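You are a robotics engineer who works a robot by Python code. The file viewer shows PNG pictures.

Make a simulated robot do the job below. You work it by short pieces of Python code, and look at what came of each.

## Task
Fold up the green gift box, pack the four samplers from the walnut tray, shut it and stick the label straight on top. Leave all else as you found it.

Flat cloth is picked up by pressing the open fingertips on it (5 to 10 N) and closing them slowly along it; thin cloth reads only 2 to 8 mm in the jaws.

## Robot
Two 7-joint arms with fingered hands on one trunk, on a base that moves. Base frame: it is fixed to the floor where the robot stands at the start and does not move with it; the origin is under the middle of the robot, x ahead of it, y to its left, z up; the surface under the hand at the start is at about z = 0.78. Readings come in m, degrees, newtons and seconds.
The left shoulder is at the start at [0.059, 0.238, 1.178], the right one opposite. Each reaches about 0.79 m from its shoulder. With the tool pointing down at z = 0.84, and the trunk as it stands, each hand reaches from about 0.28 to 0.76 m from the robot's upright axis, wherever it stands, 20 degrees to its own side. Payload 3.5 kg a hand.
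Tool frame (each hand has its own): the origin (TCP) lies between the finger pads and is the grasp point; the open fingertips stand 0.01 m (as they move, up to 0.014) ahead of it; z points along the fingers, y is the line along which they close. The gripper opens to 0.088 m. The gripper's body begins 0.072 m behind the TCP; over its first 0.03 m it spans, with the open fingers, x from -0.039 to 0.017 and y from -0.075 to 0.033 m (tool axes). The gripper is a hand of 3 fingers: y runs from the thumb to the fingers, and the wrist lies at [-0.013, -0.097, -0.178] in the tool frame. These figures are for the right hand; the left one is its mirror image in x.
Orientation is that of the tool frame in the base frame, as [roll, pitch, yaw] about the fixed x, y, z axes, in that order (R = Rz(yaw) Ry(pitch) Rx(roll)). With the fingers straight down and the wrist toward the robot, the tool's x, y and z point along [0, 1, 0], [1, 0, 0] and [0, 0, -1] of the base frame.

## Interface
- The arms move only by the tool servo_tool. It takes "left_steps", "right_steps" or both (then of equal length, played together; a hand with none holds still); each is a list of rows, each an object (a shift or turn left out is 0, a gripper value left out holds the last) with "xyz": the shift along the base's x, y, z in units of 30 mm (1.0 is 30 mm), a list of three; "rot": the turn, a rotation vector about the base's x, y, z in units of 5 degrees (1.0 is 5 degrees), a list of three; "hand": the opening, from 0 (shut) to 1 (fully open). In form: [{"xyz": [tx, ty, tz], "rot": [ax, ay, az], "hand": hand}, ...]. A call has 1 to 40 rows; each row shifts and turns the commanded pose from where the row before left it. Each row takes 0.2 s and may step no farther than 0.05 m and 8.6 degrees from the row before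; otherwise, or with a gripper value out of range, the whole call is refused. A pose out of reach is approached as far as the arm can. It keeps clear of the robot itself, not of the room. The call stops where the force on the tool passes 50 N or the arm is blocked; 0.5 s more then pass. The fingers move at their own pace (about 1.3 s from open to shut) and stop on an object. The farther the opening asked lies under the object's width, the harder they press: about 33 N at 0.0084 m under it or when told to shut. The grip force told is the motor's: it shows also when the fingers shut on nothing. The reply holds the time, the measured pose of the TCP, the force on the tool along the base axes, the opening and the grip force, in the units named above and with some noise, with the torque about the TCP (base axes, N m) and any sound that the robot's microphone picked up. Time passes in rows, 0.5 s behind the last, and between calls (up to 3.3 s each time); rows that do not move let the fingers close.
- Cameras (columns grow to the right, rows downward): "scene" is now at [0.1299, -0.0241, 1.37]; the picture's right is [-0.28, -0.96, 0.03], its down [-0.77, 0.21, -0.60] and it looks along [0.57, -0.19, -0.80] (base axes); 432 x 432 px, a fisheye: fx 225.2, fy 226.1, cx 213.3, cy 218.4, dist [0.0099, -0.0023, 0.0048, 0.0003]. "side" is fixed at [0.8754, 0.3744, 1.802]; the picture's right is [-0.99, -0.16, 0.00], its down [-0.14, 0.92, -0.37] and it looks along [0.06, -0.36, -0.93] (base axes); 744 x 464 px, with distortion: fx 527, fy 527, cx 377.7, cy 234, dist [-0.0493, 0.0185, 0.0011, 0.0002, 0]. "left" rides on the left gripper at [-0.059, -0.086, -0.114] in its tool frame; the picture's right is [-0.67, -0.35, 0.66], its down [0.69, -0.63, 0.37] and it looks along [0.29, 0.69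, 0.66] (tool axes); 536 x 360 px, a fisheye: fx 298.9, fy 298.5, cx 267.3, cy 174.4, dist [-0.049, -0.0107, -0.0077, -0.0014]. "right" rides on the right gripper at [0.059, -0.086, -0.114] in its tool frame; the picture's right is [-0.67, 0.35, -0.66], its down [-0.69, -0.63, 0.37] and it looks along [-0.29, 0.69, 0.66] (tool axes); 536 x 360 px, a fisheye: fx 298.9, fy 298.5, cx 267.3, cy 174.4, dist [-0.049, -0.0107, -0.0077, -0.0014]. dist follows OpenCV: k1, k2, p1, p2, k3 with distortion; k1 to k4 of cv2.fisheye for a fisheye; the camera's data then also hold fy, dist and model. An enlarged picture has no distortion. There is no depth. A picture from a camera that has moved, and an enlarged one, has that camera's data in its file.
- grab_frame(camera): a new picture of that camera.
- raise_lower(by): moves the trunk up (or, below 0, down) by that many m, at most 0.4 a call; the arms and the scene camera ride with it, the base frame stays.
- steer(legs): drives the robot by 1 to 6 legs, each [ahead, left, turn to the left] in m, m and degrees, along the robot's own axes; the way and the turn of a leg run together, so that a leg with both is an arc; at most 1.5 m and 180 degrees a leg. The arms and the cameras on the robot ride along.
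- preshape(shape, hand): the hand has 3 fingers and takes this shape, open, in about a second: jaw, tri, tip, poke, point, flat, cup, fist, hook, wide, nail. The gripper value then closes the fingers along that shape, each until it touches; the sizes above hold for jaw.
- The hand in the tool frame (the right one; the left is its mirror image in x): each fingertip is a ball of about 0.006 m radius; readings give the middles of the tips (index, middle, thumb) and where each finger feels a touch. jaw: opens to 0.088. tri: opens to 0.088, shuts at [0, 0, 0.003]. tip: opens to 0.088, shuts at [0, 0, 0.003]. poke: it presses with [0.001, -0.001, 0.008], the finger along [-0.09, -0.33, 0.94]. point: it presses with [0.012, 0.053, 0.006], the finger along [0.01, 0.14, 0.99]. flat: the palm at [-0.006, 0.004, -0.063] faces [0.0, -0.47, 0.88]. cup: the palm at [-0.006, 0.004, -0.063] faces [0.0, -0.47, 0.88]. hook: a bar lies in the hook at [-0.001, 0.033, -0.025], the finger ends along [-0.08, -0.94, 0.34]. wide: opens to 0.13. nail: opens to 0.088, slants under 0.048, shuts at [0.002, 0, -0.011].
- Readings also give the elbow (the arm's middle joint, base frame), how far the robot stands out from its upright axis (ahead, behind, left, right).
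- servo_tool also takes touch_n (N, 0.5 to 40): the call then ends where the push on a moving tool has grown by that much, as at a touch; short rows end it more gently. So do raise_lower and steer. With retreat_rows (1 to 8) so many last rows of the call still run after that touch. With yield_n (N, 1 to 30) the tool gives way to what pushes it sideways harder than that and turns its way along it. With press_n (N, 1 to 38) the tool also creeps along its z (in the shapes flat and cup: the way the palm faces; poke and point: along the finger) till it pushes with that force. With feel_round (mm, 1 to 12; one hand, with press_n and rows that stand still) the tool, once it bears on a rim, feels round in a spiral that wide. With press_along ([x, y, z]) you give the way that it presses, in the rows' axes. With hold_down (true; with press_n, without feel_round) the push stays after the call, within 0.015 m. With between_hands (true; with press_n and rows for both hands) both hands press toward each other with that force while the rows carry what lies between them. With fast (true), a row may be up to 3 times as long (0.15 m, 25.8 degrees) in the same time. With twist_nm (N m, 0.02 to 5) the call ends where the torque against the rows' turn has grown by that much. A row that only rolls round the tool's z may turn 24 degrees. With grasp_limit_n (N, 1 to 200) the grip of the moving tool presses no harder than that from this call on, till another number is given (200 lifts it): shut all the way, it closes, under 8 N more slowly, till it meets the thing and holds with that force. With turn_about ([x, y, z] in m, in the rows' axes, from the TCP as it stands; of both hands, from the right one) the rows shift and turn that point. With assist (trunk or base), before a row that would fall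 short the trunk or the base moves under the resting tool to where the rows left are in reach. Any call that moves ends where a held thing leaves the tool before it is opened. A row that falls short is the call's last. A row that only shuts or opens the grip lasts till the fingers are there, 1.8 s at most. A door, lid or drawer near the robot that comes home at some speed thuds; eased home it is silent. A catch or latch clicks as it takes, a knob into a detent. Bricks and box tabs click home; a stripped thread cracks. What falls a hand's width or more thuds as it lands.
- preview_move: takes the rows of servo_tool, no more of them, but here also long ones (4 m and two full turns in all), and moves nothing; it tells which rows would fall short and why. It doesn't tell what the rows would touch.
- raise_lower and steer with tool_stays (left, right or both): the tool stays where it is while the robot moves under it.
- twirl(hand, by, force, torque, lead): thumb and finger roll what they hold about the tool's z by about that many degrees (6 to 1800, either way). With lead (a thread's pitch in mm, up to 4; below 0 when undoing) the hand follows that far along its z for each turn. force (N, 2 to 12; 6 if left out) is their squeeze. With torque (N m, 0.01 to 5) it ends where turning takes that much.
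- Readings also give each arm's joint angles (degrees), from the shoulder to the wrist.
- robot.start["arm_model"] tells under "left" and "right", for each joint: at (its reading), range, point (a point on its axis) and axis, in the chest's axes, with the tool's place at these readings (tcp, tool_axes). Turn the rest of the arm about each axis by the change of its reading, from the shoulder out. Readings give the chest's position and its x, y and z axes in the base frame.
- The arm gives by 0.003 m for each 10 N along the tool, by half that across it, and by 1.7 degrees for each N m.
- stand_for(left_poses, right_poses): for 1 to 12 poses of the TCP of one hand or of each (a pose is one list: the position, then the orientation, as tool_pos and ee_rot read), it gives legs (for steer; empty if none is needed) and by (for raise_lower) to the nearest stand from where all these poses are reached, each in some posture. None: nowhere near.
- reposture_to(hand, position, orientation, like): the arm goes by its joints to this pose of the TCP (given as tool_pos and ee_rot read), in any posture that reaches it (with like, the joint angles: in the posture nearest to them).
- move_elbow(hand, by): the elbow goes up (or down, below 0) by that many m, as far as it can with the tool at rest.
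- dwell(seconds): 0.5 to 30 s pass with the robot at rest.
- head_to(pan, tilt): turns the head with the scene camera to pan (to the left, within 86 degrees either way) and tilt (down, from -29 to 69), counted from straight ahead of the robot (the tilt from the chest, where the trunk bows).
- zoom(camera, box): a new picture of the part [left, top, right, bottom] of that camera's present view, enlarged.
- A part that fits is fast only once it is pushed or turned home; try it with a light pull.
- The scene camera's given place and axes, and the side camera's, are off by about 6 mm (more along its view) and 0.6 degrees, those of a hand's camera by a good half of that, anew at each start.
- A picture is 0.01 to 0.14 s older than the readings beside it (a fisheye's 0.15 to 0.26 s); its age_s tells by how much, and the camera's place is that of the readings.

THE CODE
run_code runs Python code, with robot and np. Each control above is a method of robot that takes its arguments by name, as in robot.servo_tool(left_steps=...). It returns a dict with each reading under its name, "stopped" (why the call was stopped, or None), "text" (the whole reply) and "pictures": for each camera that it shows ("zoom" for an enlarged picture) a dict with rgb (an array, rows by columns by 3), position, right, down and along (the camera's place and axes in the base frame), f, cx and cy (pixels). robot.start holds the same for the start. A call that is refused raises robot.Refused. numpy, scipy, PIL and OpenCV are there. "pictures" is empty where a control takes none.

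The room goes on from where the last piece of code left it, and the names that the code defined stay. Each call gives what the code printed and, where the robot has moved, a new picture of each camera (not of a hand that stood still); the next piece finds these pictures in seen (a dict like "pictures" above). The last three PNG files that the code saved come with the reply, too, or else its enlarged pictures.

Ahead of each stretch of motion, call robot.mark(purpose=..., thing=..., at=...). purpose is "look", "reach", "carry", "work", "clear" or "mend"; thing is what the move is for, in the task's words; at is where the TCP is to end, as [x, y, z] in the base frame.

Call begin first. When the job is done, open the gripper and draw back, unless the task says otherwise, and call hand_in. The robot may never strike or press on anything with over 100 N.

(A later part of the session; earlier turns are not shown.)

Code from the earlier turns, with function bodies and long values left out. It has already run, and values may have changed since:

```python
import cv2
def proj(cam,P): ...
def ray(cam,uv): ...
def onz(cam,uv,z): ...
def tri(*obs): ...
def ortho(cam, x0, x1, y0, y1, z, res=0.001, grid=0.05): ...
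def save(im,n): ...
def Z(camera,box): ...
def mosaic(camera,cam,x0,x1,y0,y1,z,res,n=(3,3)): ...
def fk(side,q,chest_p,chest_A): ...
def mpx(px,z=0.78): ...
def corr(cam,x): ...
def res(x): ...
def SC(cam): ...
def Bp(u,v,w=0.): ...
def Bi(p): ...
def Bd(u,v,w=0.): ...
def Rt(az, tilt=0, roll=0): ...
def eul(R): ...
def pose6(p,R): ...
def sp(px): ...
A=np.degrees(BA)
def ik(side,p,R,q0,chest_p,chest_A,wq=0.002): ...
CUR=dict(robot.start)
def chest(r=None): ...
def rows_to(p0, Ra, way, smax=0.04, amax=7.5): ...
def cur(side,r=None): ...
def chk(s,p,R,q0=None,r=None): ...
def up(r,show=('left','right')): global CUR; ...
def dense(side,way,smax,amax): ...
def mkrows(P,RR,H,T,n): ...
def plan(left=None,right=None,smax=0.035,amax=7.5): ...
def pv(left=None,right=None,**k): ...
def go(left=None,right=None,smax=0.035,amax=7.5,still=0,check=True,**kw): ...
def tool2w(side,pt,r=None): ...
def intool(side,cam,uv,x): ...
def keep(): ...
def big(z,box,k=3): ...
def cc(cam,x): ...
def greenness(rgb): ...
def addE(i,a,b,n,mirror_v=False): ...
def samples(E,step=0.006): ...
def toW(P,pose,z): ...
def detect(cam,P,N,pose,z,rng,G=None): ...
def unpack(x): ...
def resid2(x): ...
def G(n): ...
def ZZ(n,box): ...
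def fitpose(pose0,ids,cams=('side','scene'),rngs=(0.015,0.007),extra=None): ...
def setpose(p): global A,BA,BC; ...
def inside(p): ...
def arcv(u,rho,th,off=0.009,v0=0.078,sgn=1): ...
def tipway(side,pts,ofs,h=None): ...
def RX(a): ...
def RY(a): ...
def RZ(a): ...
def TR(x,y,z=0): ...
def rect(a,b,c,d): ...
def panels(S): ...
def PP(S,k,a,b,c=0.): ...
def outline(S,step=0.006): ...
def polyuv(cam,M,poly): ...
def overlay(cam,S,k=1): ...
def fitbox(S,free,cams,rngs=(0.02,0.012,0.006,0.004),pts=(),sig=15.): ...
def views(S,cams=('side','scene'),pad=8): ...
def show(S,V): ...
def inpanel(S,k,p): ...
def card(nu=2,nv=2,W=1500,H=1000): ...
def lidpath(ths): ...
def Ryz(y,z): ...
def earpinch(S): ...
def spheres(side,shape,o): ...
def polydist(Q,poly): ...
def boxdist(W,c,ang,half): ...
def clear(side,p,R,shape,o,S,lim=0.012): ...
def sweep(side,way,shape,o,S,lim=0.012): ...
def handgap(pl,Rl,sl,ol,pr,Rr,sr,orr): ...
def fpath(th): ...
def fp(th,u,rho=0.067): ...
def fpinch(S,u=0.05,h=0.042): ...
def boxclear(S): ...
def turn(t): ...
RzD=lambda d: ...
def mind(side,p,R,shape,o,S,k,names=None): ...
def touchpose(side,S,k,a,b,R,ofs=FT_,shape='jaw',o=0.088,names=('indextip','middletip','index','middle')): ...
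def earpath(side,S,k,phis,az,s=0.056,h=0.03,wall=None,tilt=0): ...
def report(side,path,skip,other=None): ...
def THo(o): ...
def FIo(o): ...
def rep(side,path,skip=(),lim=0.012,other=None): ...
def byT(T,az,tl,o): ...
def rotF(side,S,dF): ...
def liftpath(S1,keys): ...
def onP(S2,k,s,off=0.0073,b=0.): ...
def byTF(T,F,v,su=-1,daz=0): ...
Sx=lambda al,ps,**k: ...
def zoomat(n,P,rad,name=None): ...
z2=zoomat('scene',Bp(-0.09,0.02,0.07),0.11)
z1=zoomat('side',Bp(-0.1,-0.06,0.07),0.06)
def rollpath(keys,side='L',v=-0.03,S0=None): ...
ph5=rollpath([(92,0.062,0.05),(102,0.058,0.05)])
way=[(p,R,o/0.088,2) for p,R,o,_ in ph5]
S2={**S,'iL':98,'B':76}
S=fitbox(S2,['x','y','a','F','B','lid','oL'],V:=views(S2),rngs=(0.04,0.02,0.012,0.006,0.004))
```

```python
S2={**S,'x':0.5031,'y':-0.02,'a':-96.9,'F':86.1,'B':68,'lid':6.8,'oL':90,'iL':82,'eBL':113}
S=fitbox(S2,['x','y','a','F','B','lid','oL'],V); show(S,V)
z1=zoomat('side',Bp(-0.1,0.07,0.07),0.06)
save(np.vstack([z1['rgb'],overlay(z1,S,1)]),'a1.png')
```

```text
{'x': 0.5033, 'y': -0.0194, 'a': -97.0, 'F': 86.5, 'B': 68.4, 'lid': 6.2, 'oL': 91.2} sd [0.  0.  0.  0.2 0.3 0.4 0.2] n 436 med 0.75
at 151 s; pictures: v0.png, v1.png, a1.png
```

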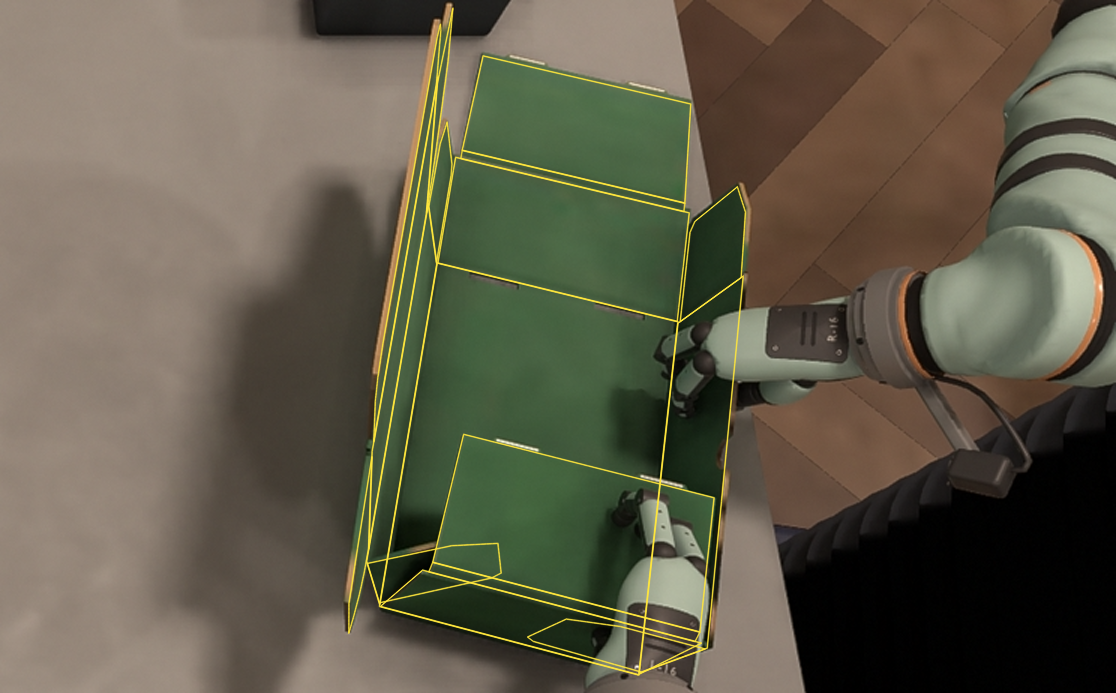

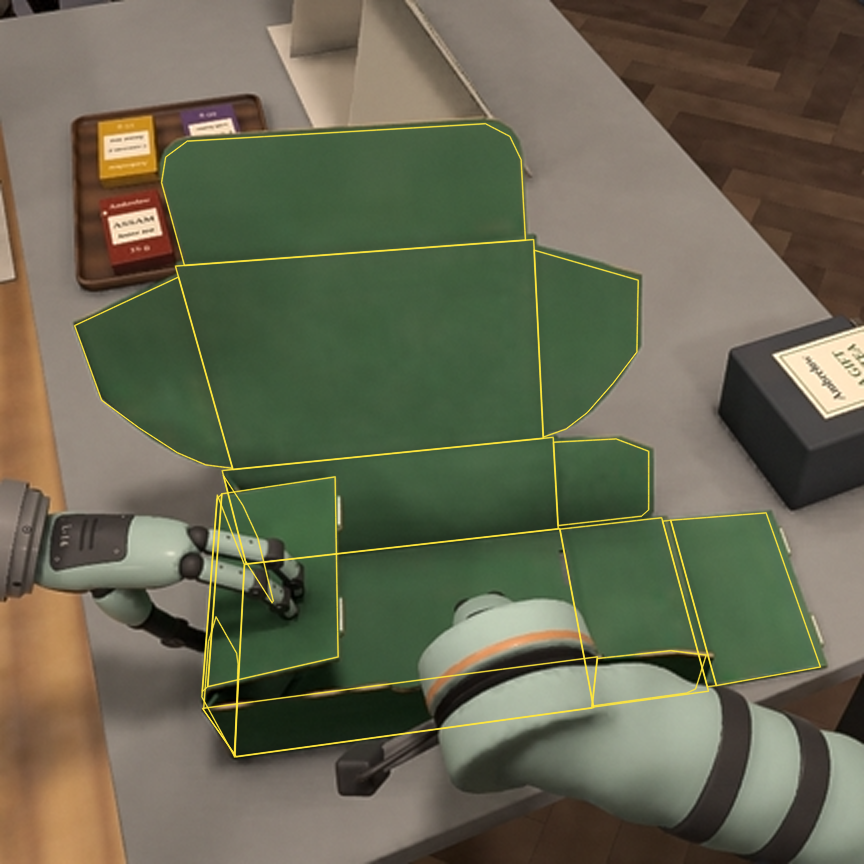

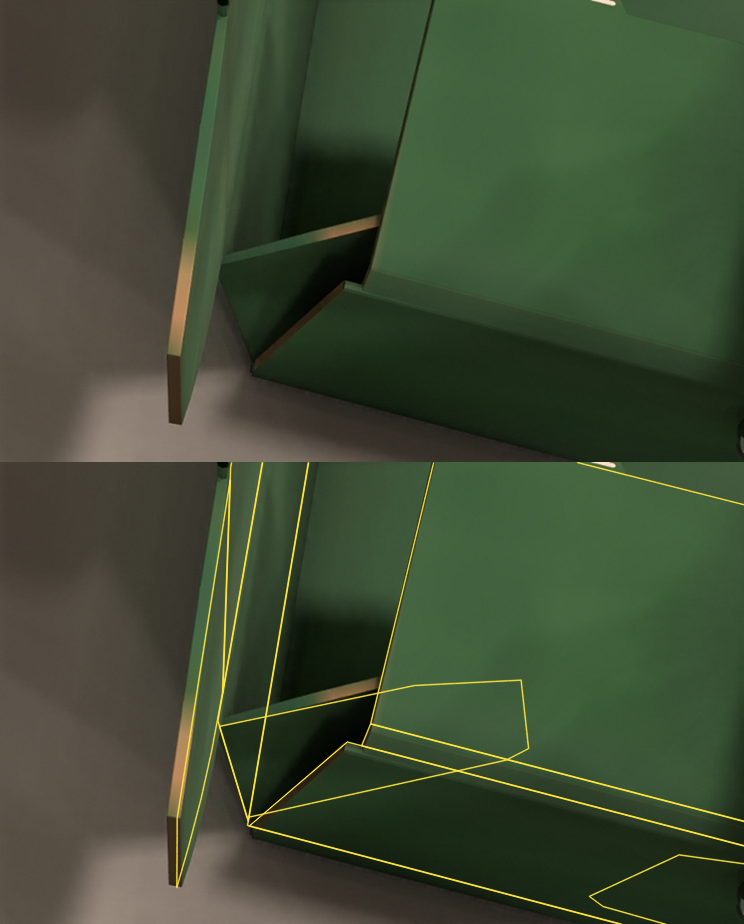

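```python
setpose([S['x'],S['y'],np.radians(S['a'])])
def byF(Fp,az,tl,o,roll=0): R=Rt(az,tl,roll); return Bp(*Fp)-R@FIo(o),R,o/0.088
azv=A+90
pr,Rr=cur('right')
pull=[]
for B_,lid_,tk in [(68.4,6.2,0),(74,9,0.7),(81,11,1.2),(87,12.5,1.6)]:
    S2={**S,'B':B_,'lid':lid_,'tuck':tk,'F':80}; R=Rt(azv,np.interp(B_,[68,87],[25,32]))
    pull.append((touchpose('right',S2,'tuck',0.0,0.052,R,FIo(0.04),'jaw',0.04),R,0.04,S2))
rep('right',pull)
wayR=[(pr+[0,0,0.002],Rr,0.3,2),(pr+Bd(0,-0.008,0.065),Rt(azv,6),0.45),byF((0.03,0.05,0.25),azv,20,0.04),byF((0.01,0.135,0.305),azv,25,0.04),byF((0.0,0.178,0.303),azv,25,0.04),(pull[0][0]+Bd(0,0.006,0),pull[0][1],None)]
sweep('right',wayR,'jaw',0.04,{**S,'F':82})
pv(right=wayR+[(p,R,None,2) for p,R,o,_ in pull[1:]])
```

```text
T [-0.     0.129  0.242] F [0.    0.177 0.263] o 0.04 ik 0.0 [ 68.  19. -41.  83.  33. -99.  90.] {'index/tuck': 0, 'indextip/tuck': 1, 'middle/tuck': 0, 'middletip/tuck': 1} 0.148
T [-0.     0.091  0.252] F [0.    0.137 0.274] o 0.04 ik 0.0 [  64.   18.  -40.   94.   32. -109.   94.] {'index/tuck': 0, 'indextip/tuck': 0, 'middle/tuck': 0, 'middletip/tuck': 0} 0.149
T [0.    0.048 0.255] F [0.    0.094 0.28 ] o 0.04 ik 0.0 [  59.   16.  -40.  104.   30. -118.   97.] {'index/tuck': 0, 'indextip/tuck': 0, 'middle/tuck': 0, 'middletip/tuck': 0} 0.147
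T [-0.     0.013  0.253] F [-0.     0.058  0.279] o 0.04 ik 0.0 [  55.   14.  -41.  112.   27. -124.   99.] {'index/tuck': 0, 'indextip/tuck': 0, 'middle/tuck': 0, 'middletip/tuck': 0} 0.135
right {'thumbtip/F': (11, np.float64(1.6)), 'indextip/tuck': (5, np.float64(5.9)), 'middletip/tuck': (5, np.float64(5.9)), 'index/tuck': (5, np.float64(5.9)), 'middle/tuck': (5, np.float64(5.9)), 'thumbtip/tuck': (9, np.float64(6.0))}
every row is in reach
right fingertips at the last pose, as now bent (base frame): [[0.543, -0.019, 1.044], [0.541, -0.038, 1.046], [0.534, -0.025, 1.041]]
at 151 s; pictures: scene, side
```

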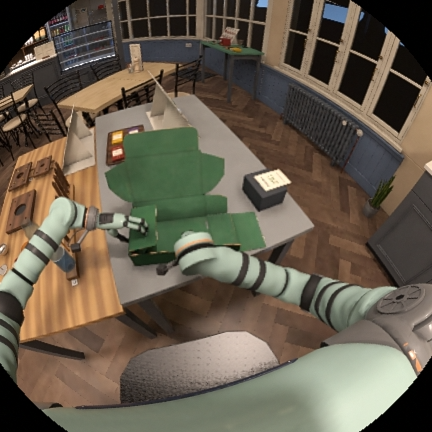

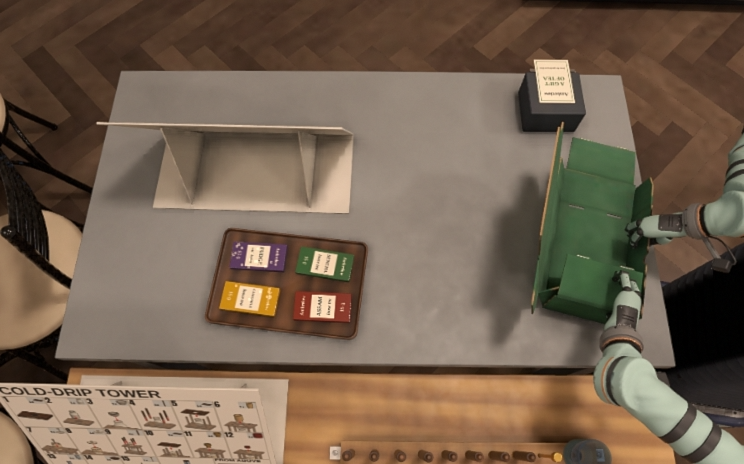

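```python
wayR=[(pr+[0,0,0.002],Rr,0.3,2.5),(pr+Bd(0,-0.008,0.065),Rt(azv,6),0.45),byF((0.03,0.05,0.25),azv,20,0.04),byF((0.01,0.135,0.311),azv,25,0.04),byF((0.0,0.178,0.309),azv,25,0.04),(pull[0][0]+Bd(0,0.005,0.003),pull[0][1],None,1.5)]
robot.mark(purpose='reach',thing='lid of the green gift box',at=[float(x) for x in wayR[-1][0]])
r=go(right=wayR,smax=0.04)
print(CUR['left_force'],CUR['left_tool_pos'],CUR['left_grip_force'])
S2={**S,'F':82}
S=fitbox(S2,['x','y','a','F','B','lid','oL'],V:=views(S2)+[G('left')]); show(S,V)
```

```text
t 155.7 stopped: None
   left_touch : [[-0.0081, 0.0328, 0.0103], [0.0104, 0.0349, 0.01], [0.0001, -0.0285, 0.0043]]
   right joints allow a turn about the tool's z of : [80.0, -120.0]
   right [0.6607, -0.0415, 1.0335] box [0.0027 0.1589 0.2535] rot [155.3, 0.2, 83.4] F [0.5, 0.0, 0.3] open 0.0388 grip 0.1 q [67.5, 18.7, -39.1, 83.1, 31.9, -98.5, 88.0]
[-0.3, 2.0, 8.7] [0.4884, 0.0802, 0.8667] 0.8
{'x': 0.5035, 'y': -0.0179, 'a': -96.9, 'F': 87.4, 'B': 61.2, 'lid': 16.3, 'oL': 92.4} sd [0.  0.  0.  0.2 0.1 0.1 0.2] n 677 med 0.58
at 156 s; pictures: scene, right, side, v0.png, v1.png, v2.png
```

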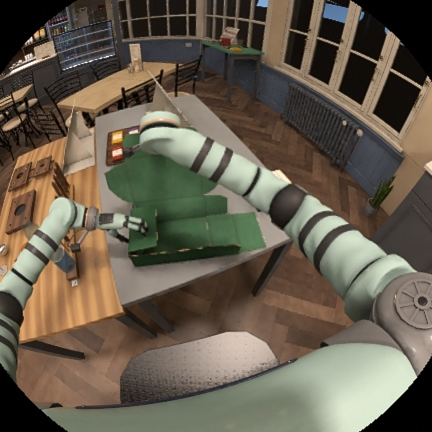

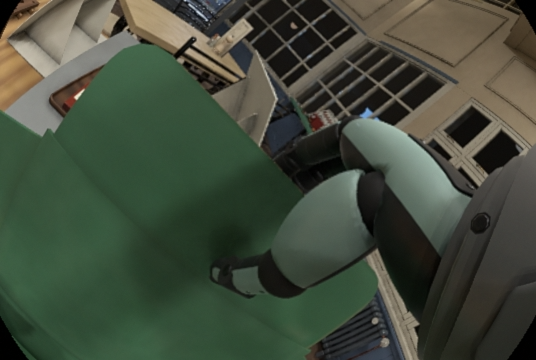

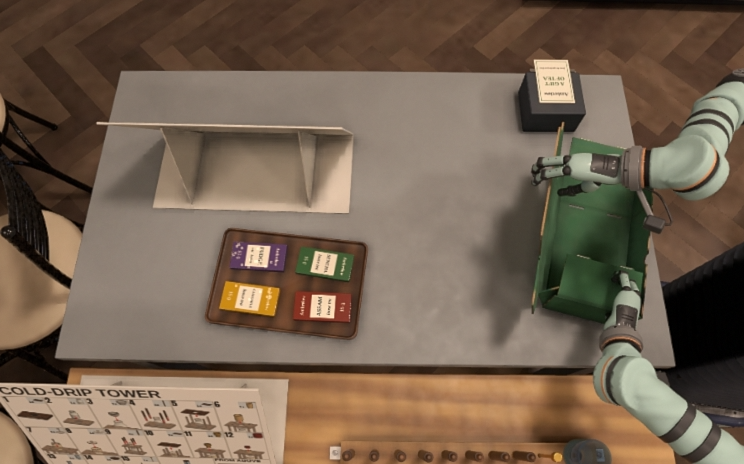

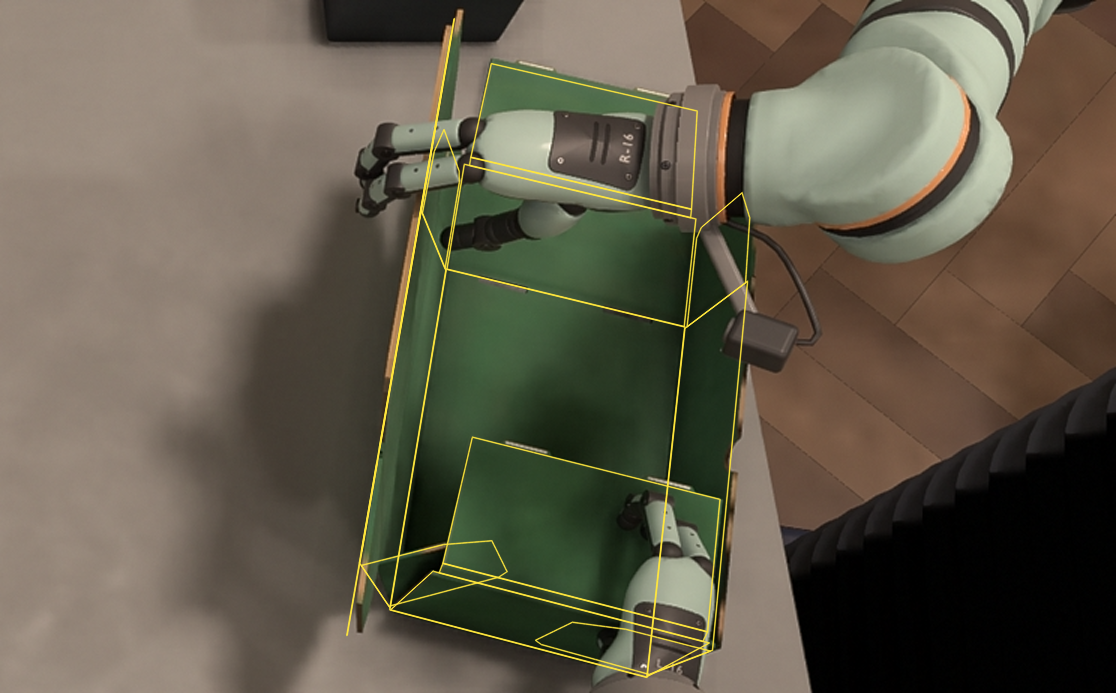

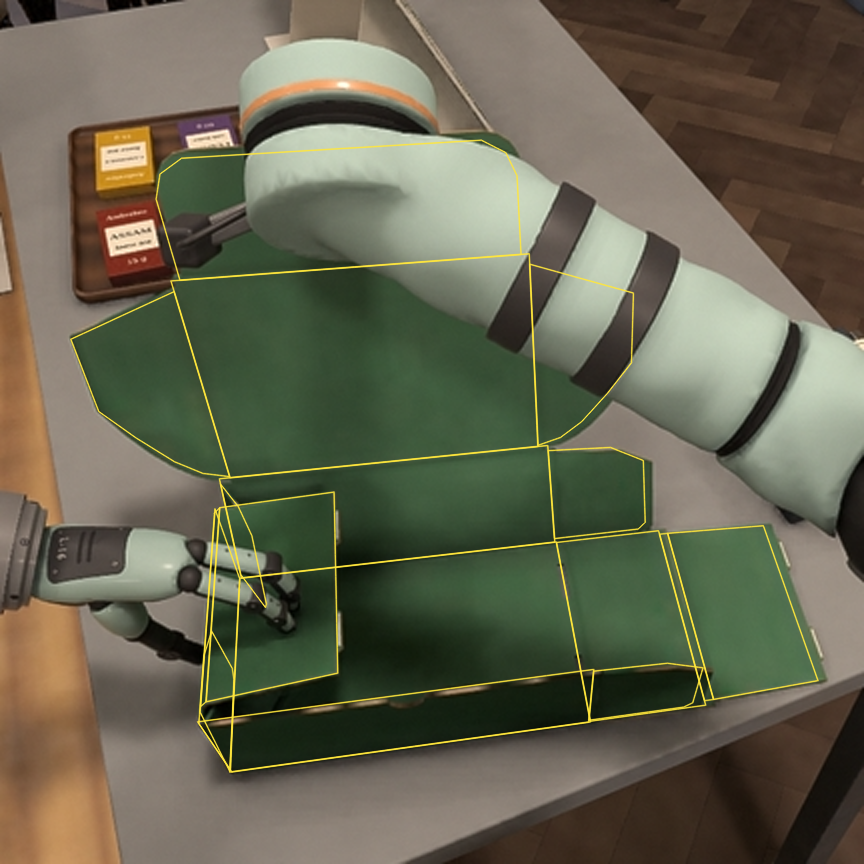

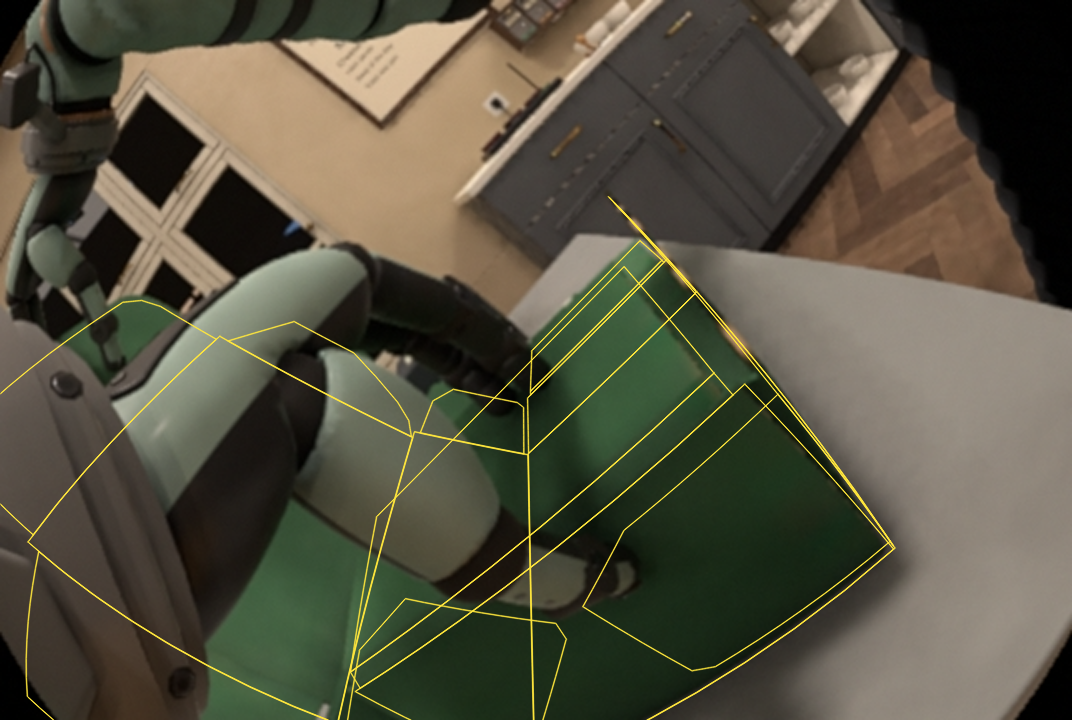

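```python
way=[(p,R,None,2) for p,R,o,_ in pull[1:]]
robot.mark(purpose='work',thing='back wall of the green gift box',at=[float(x) for x in way[-1][0]])
r=go(right=way,smax=0.025,still=2)
print(CUR['left_force'],CUR['left_tool_pos'],CUR['left_grip_force'])
S2={**S,'F':85,'B':86,'lid':13,'tuck':1.5,'eBL':92}
S=fitbox(S2,['x','y','a','F','B','lid','oL'],V:=views(S2)); show(S,V)
z1=zoomat('side',Bp(-0.1,0.07,0.07),0.06)
save(np.vstack([z1['rgb'],overlay(z1,S,1)]),'a1.png')
```

```text
t 157.4 stopped: None
   left_mean force : [0.13, 0.76, 1.74]
   left_touch : [[-0.0063, 0.0304, 0.0093], [0.0094, 0.0321, 0.0095], [0.0004, -0.0289, 0.0054]]
   right_mean force : [-0.12, 0.32, 0.27]
   right joints allow a turn about the tool's z of : [40.0, -330.0]
   right [0.5366, -0.0232, 1.0487] box [-0.0003  0.0335  0.2687] rot [148.1, -0.1, 82.8] F [0.3, -0.4, 0.4] open 0.039 grip 0.2 q [54.2, 12.7, -40.2, 112.9, 26.7, -126.0, 98.3]
[-0.2, 0.9, 1.5] [0.487, 0.0791, 0.8639] 0.6
{'x': 0.5026, 'y': -0.0221, 'a': -96.7, 'F': 78.4, 'B': 87.5, 'lid': 11.3, 'oL': 88.7} sd [0.  0.  0.  0.2 0.3 0.4 0.2] n 482 med 0.38
at 157 s; pictures: scene, right, side, v0.png, v1.png, a1.png
```

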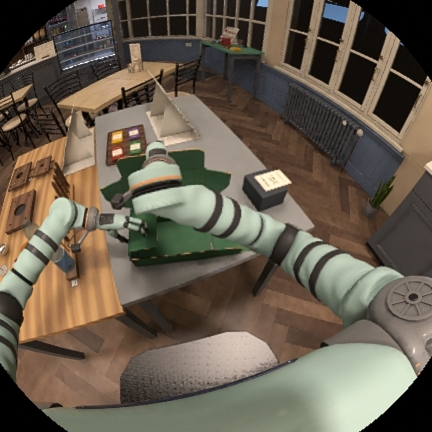

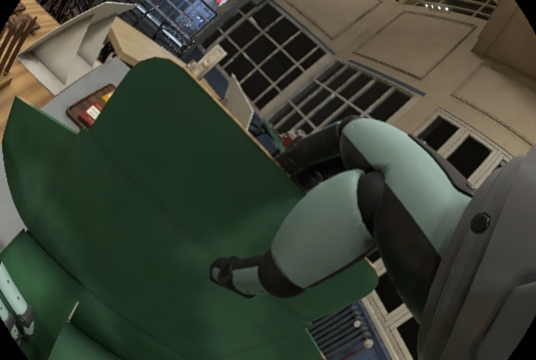

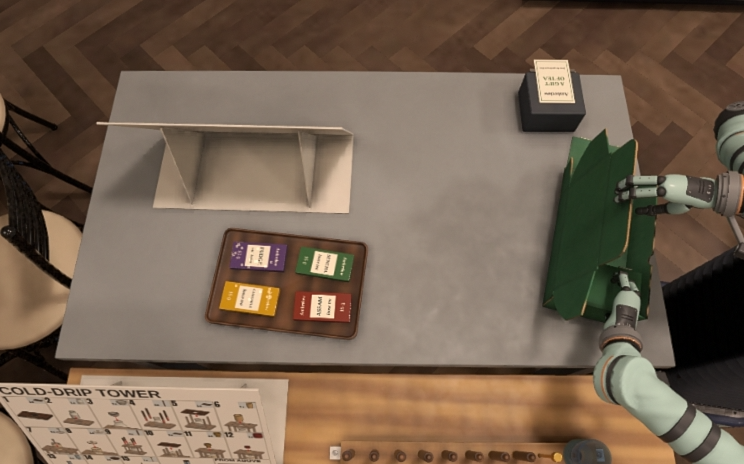

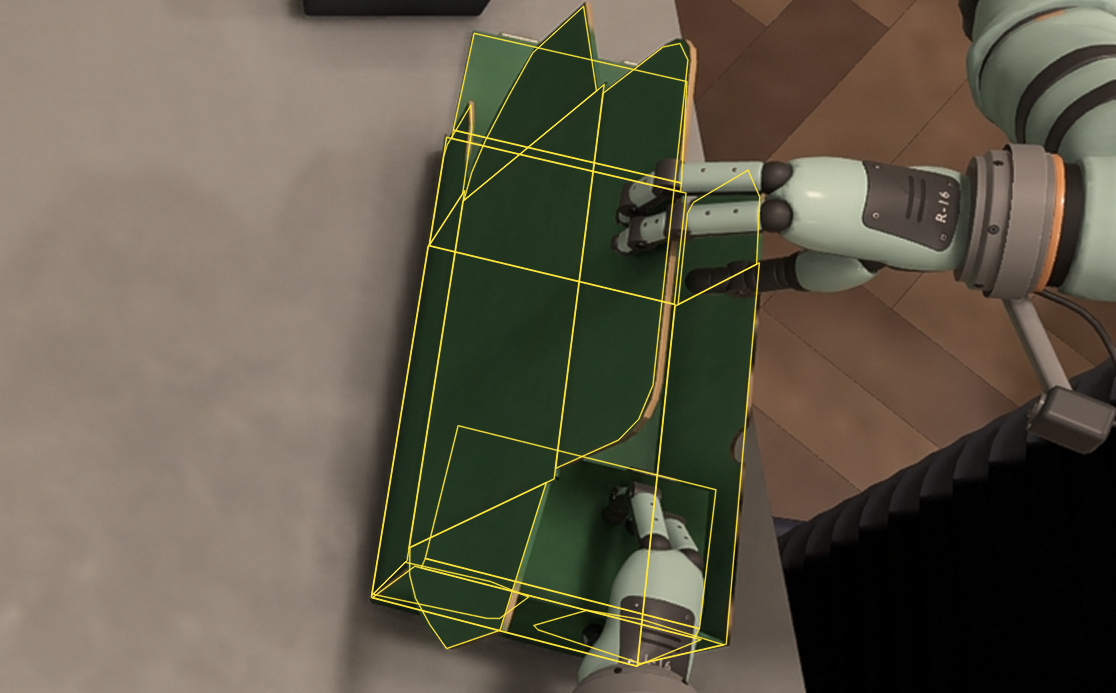

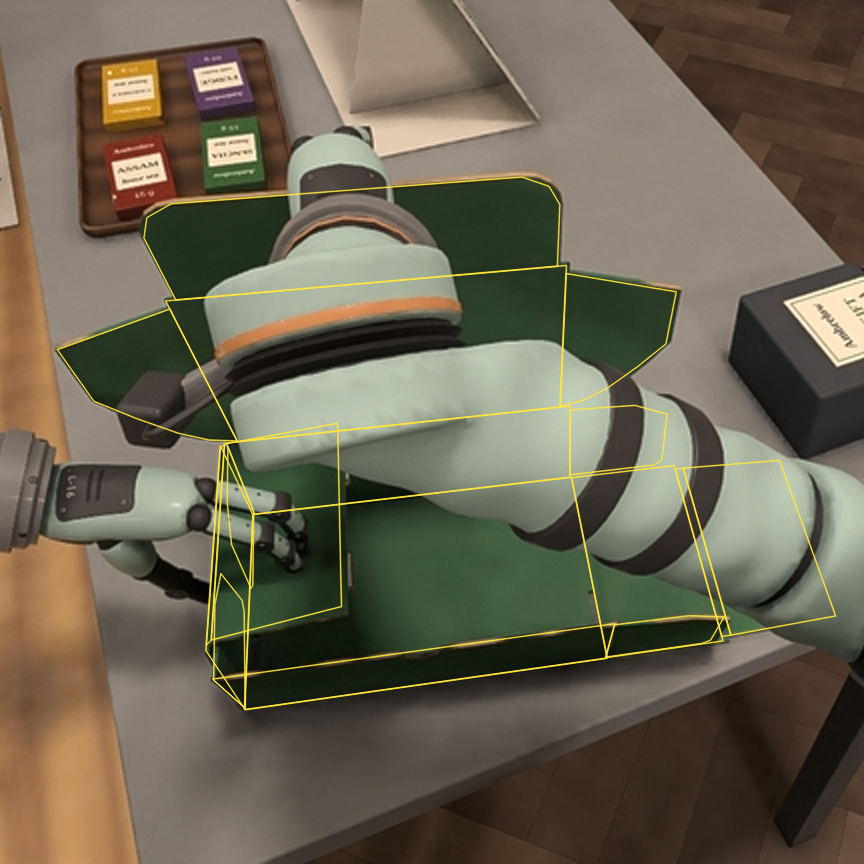

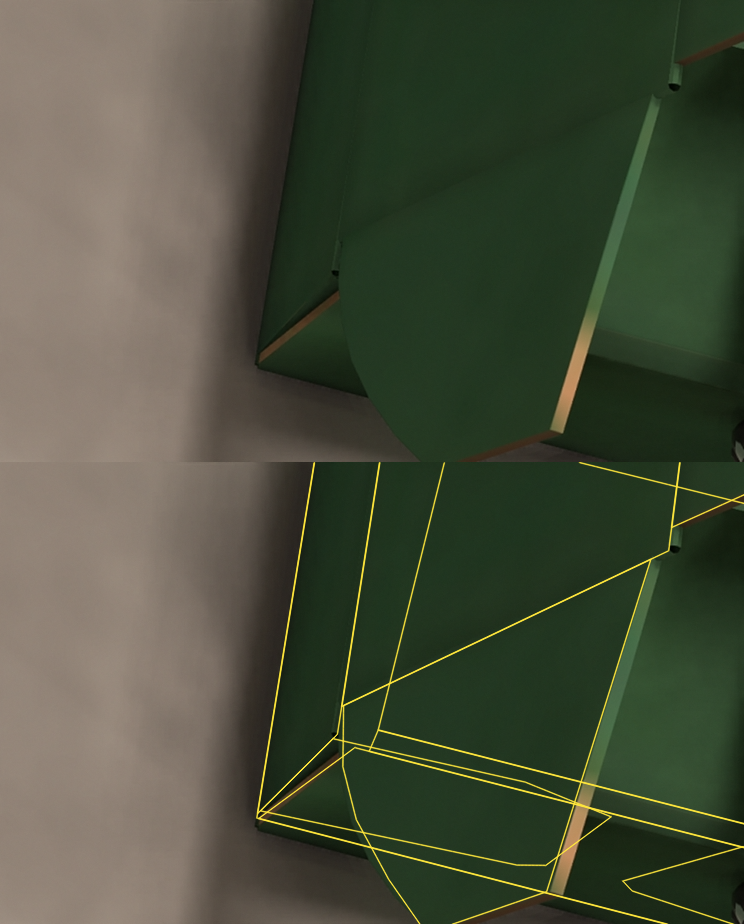

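```python
S={**S,'x':0.5028,'y':-0.0205}
setpose([S['x'],S['y'],np.radians(S['a'])])
ph5=rollpath([(100,0.066,0.05),(115,0.066,0.049),(130,0.064,0.048),(145,0.058,0.047)])
rep('left',ph5); print([round(np.degrees(np.arcsin(R[2,1])),1) for p,R,o,_ in ph5])
way=[(p,R,o/0.088,2) for p,R,o,_ in ph5]
robot.mark(purpose='work',thing='left side wall of the green gift box',at=[float(x) for x in way[-1][0]])
r=go(left=way,touch_n=12,still=2)
print(CUR['right_force'],CUR['right_tool_pos'],CUR['left_fingertips'])
S2={**S,'iL':145,'eBL':90}
S=fitbox(S2,['x','y','a','F','B','lid','oL'],V:=views(S2)+[G('left')]); show(S,V)
```

```text
T [-0.126 -0.03   0.067] F [-0.063 -0.03   0.084] o 0.054 ik 0.0 [ 51.  40. -46.  80. 127. -75. -48.] {'thumbtip/eFL': 0, 'thumb/oL': 11, 'thumbtip/oL': -1, 'thumb/sL': 11, 'thumbtip/sL': 6, 'indextip/iL': -2, 'middletip/iL': -2} 0.141
T [-0.126 -0.03   0.067] F [-0.066 -0.03   0.071] o 0.049 ik 0.0 [ 56.  40. -52.  83. 118. -76. -38.] {'thumb/eFL': 11, 'thumbtip/eFL': 0, 'thumb/oL': 8, 'thumbtip/oL': -1, 'thumb/sL': 8, 'thumbtip/sL': 4, 'indextip/iL': -2, 'middletip/iL': -2, 'thumbtip/iL': 11} 0.119
T [-0.126 -0.03   0.065] F [-0.071 -0.03   0.059] o 0.043 ik 0.0 [ 60.  39. -58.  83. 112. -78. -29.] {'thumb/eFL': 8, 'thumbtip/eFL': 0, 'thumb/oL': 4, 'thumbtip/oL': -1, 'thumb/sL': 4, 'thumbtip/sL': 3, 'indextip/iL': -2, 'middletip/iL': -2, 'thumb/iL': 10, 'thumbtip/iL': 10} 0.094
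T [-0.126 -0.03   0.059] F [-0.08  -0.03   0.049] o 0.036 ik 0.0 [ 63.  38. -61.  83. 109. -80. -25.] {'thumb/eFL': 4, 'thumbtip/eFL': 0, 'thumb/oL': 2, 'thumbtip/oL': -1, 'thumb/sL': 2, 'thumbtip/sL': 2, 'indextip/iL': -2, 'middletip/iL': -2, 'thumb/iL': 8, 'thumbtip/iL': 8} 0.085
[np.float64(15.8), np.float64(4.3), np.float64(-5.6), np.float64(-11.2)]
t 159.4 stopped: stopped in row 7 (left hand): the force on the tool changed by as much as was asked; the commanded pose now lies on the row's line, as far along as the tool got
   left_touch : [[-0.0085, 0.0247, 0.009], [0.009, 0.0246, 0.0092], [0.0004, -0.022, 0.0016]]
   left joints allow a turn about the tool's z of : [100.0, -160.0]
   stopped in row 7 (left hand) : the force on the tool changed by as much as was asked; the commanded pose now lies on the row's line, as far along as the tool got
   left [0.4848, 0.079, 0.8524] box [-0.0967 -0.0295  0.0724] rot [-178.8, 0.0, -6.7] F [0.1, 1.3, 5.1] open 0.0395 grip 10.6 q [59.3, 41.0, -56.2, 85.0, 115.1, -76.3, -31.9]
[0.3, 1.5, -0.5] [0.5368, -0.0229, 1.0485] [[-0.006, 0.0243, 0.0028], [0.0088, 0.0267, 0.0028], [-0.0003, -0.0263, 0.0021]]
{'x': 0.5027, 'y': -0.0225, 'a': -96.9, 'F': 80.5, 'B': 88.2, 'lid': 10.3, 'oL': 90.2} sd [0.  0.  0.  0.1 0.3 0.4 0.2] n 669 med 0.64
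at 159 s; pictures: scene, left, side, v0.png, v1.png, v2.png
```

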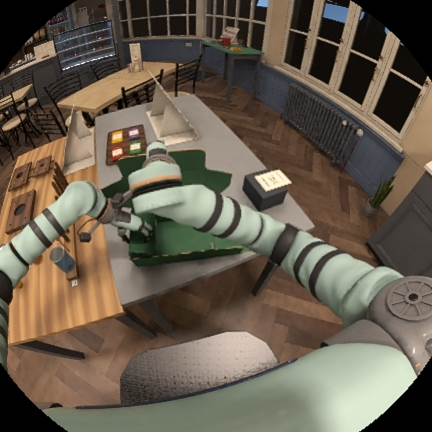

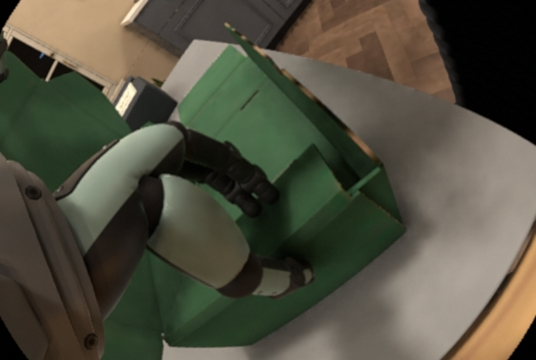

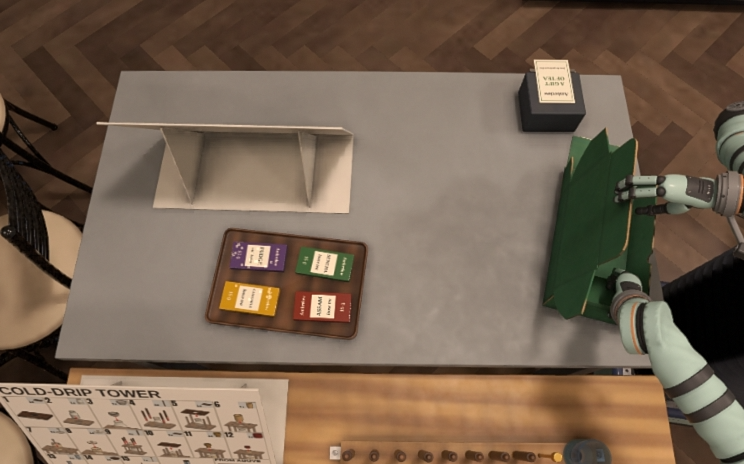

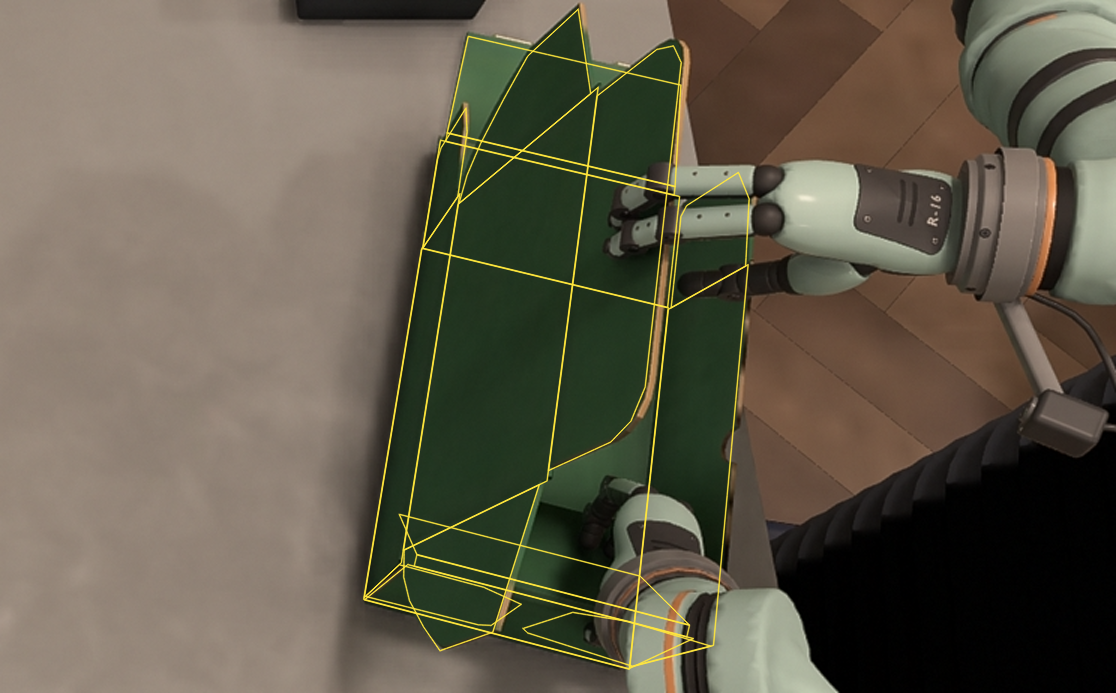

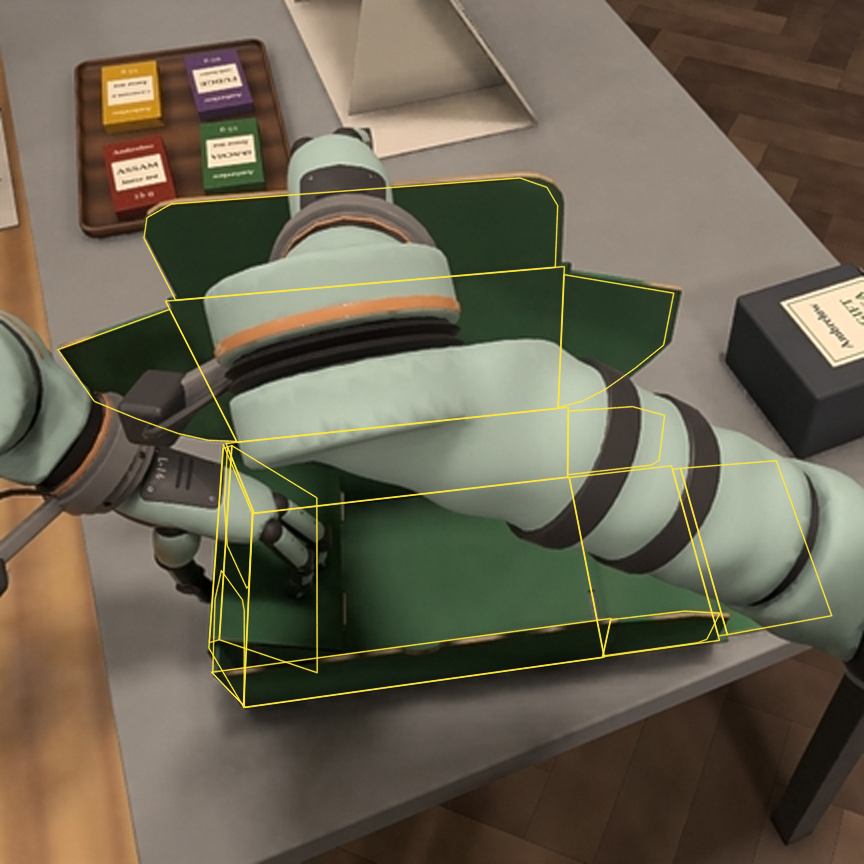

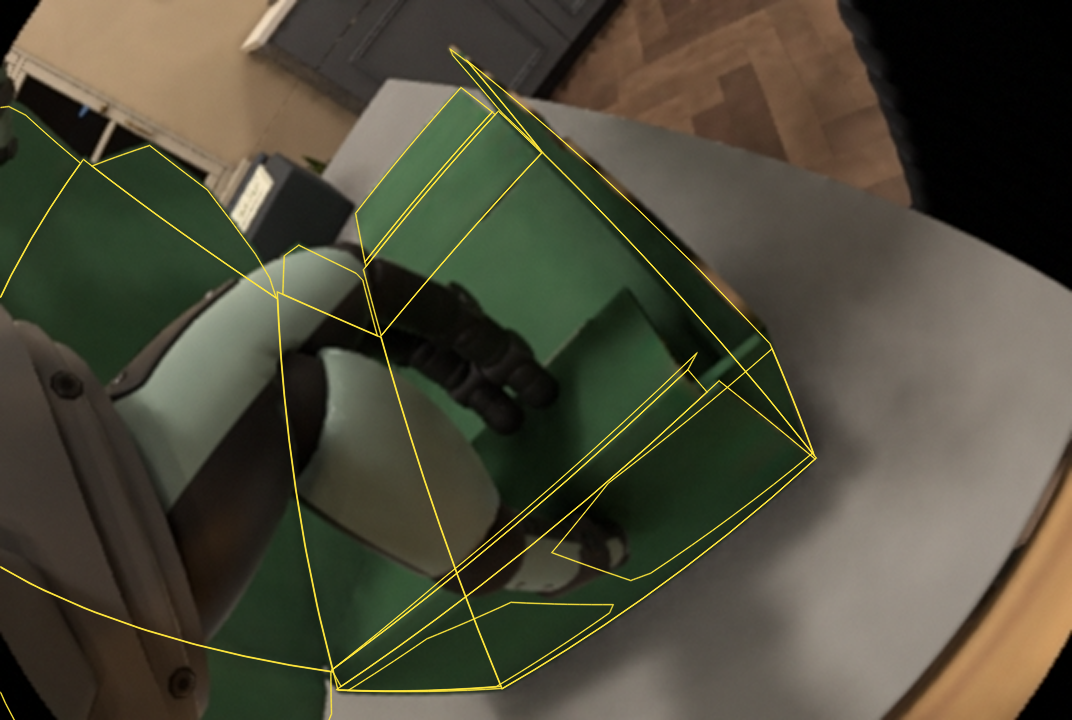

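```python
setpose([S['x'],S['y'],np.radians(S['a'])]); S['iL']=118
def pair(z,S,k=1.5): return np.hstack([cv2.resize(np.clip(z['rgb']*1.0,0,255).astype(np.uint8),None,fx=k,fy=k,interpolation=cv2.INTER_CUBIC),overlay(z,S,k)])
def gam(im,g=0.6): return (255*(im/255.)**g).astype(np.uint8)
z1=zoomat('left',Bp(-0.105,-0.07,0.07),0.045); z2=zoomat('scene',Bp(-0.1,-0.06,0.07),0.06); z3=zoomat('scene',Bp(-0.1,0.05,0.07),0.06)
save(gam(pair(z1,S,1.3)),'a1.png'); save(gam(pair(z2,S)),'a2.png'); save(gam(pair(z3,S)),'a3.png')
```

```text
at 159 s; pictures: a1.png, a2.png, a3.png
```

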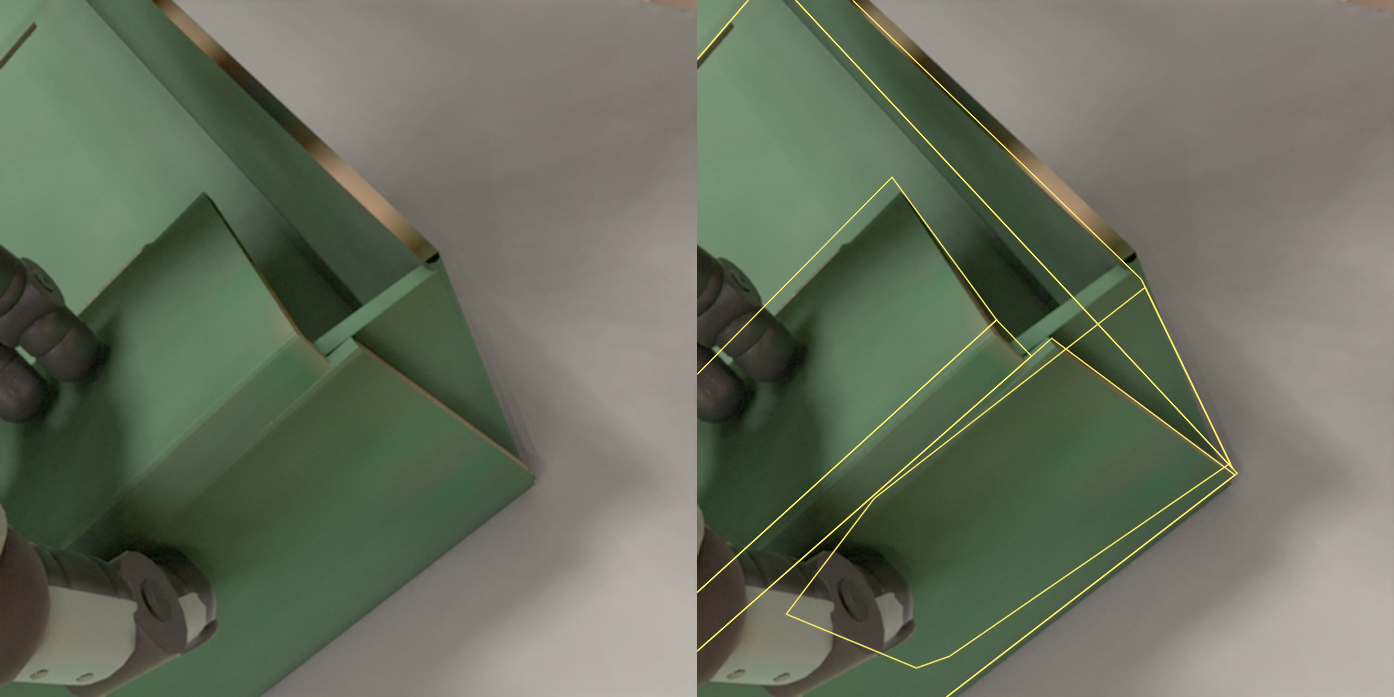

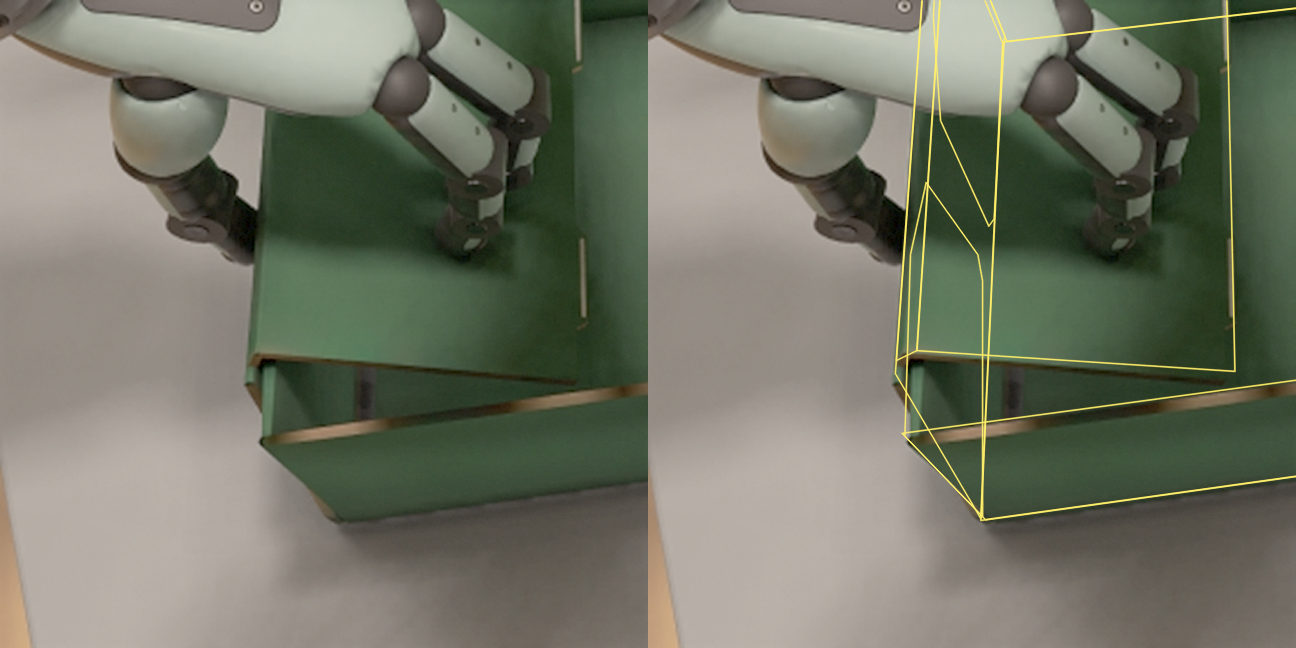

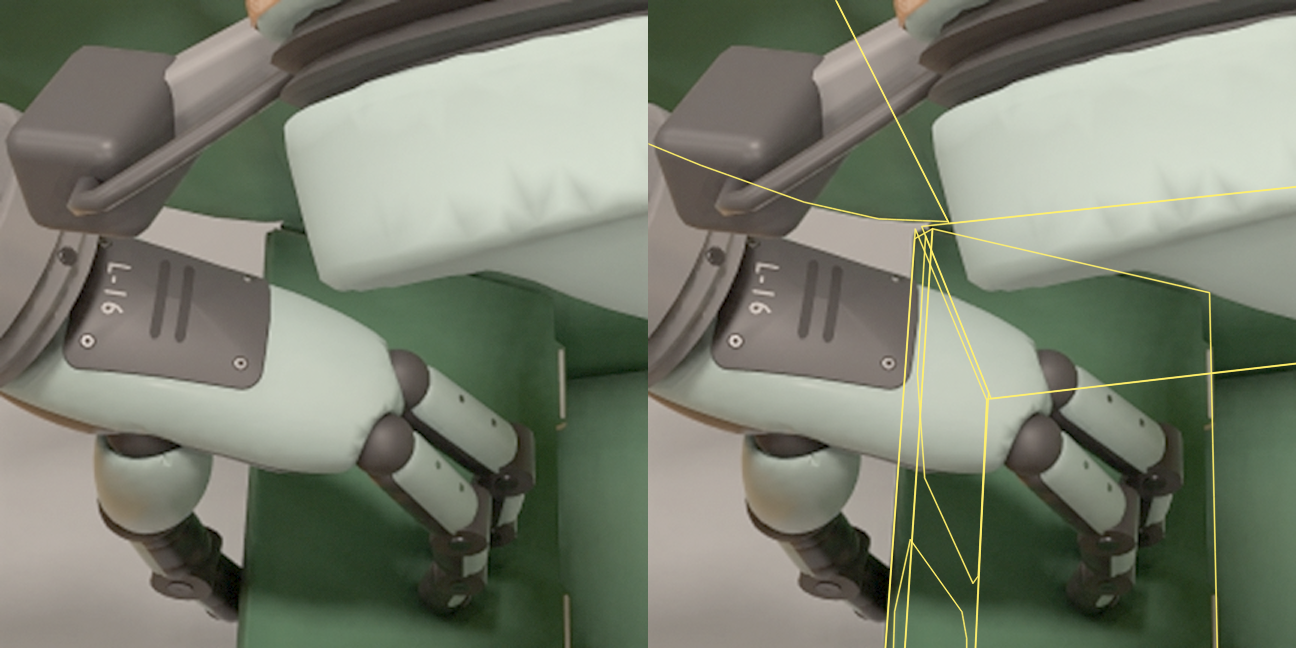

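```python
S['iL']=121; S['eBL']=110
g=G('right'); print(proj(g,Bp(-0.1,0.07,0.07)))
z1=zoomat('right',Bp(-0.09,0.06,0.07),0.05); z2=zoomat('side',Bp(-0.115,0.075,0.05),0.035)
save(gam(pair(z1,S,1.3)),'a1.png'); save(gam(np.vstack([z2['rgb'],overlay(z2,S,1)])),'a2.png')
```

```text
[[ 30.96709905 253.15573252]]
at 159 s; pictures: a1.png, a2.png
```

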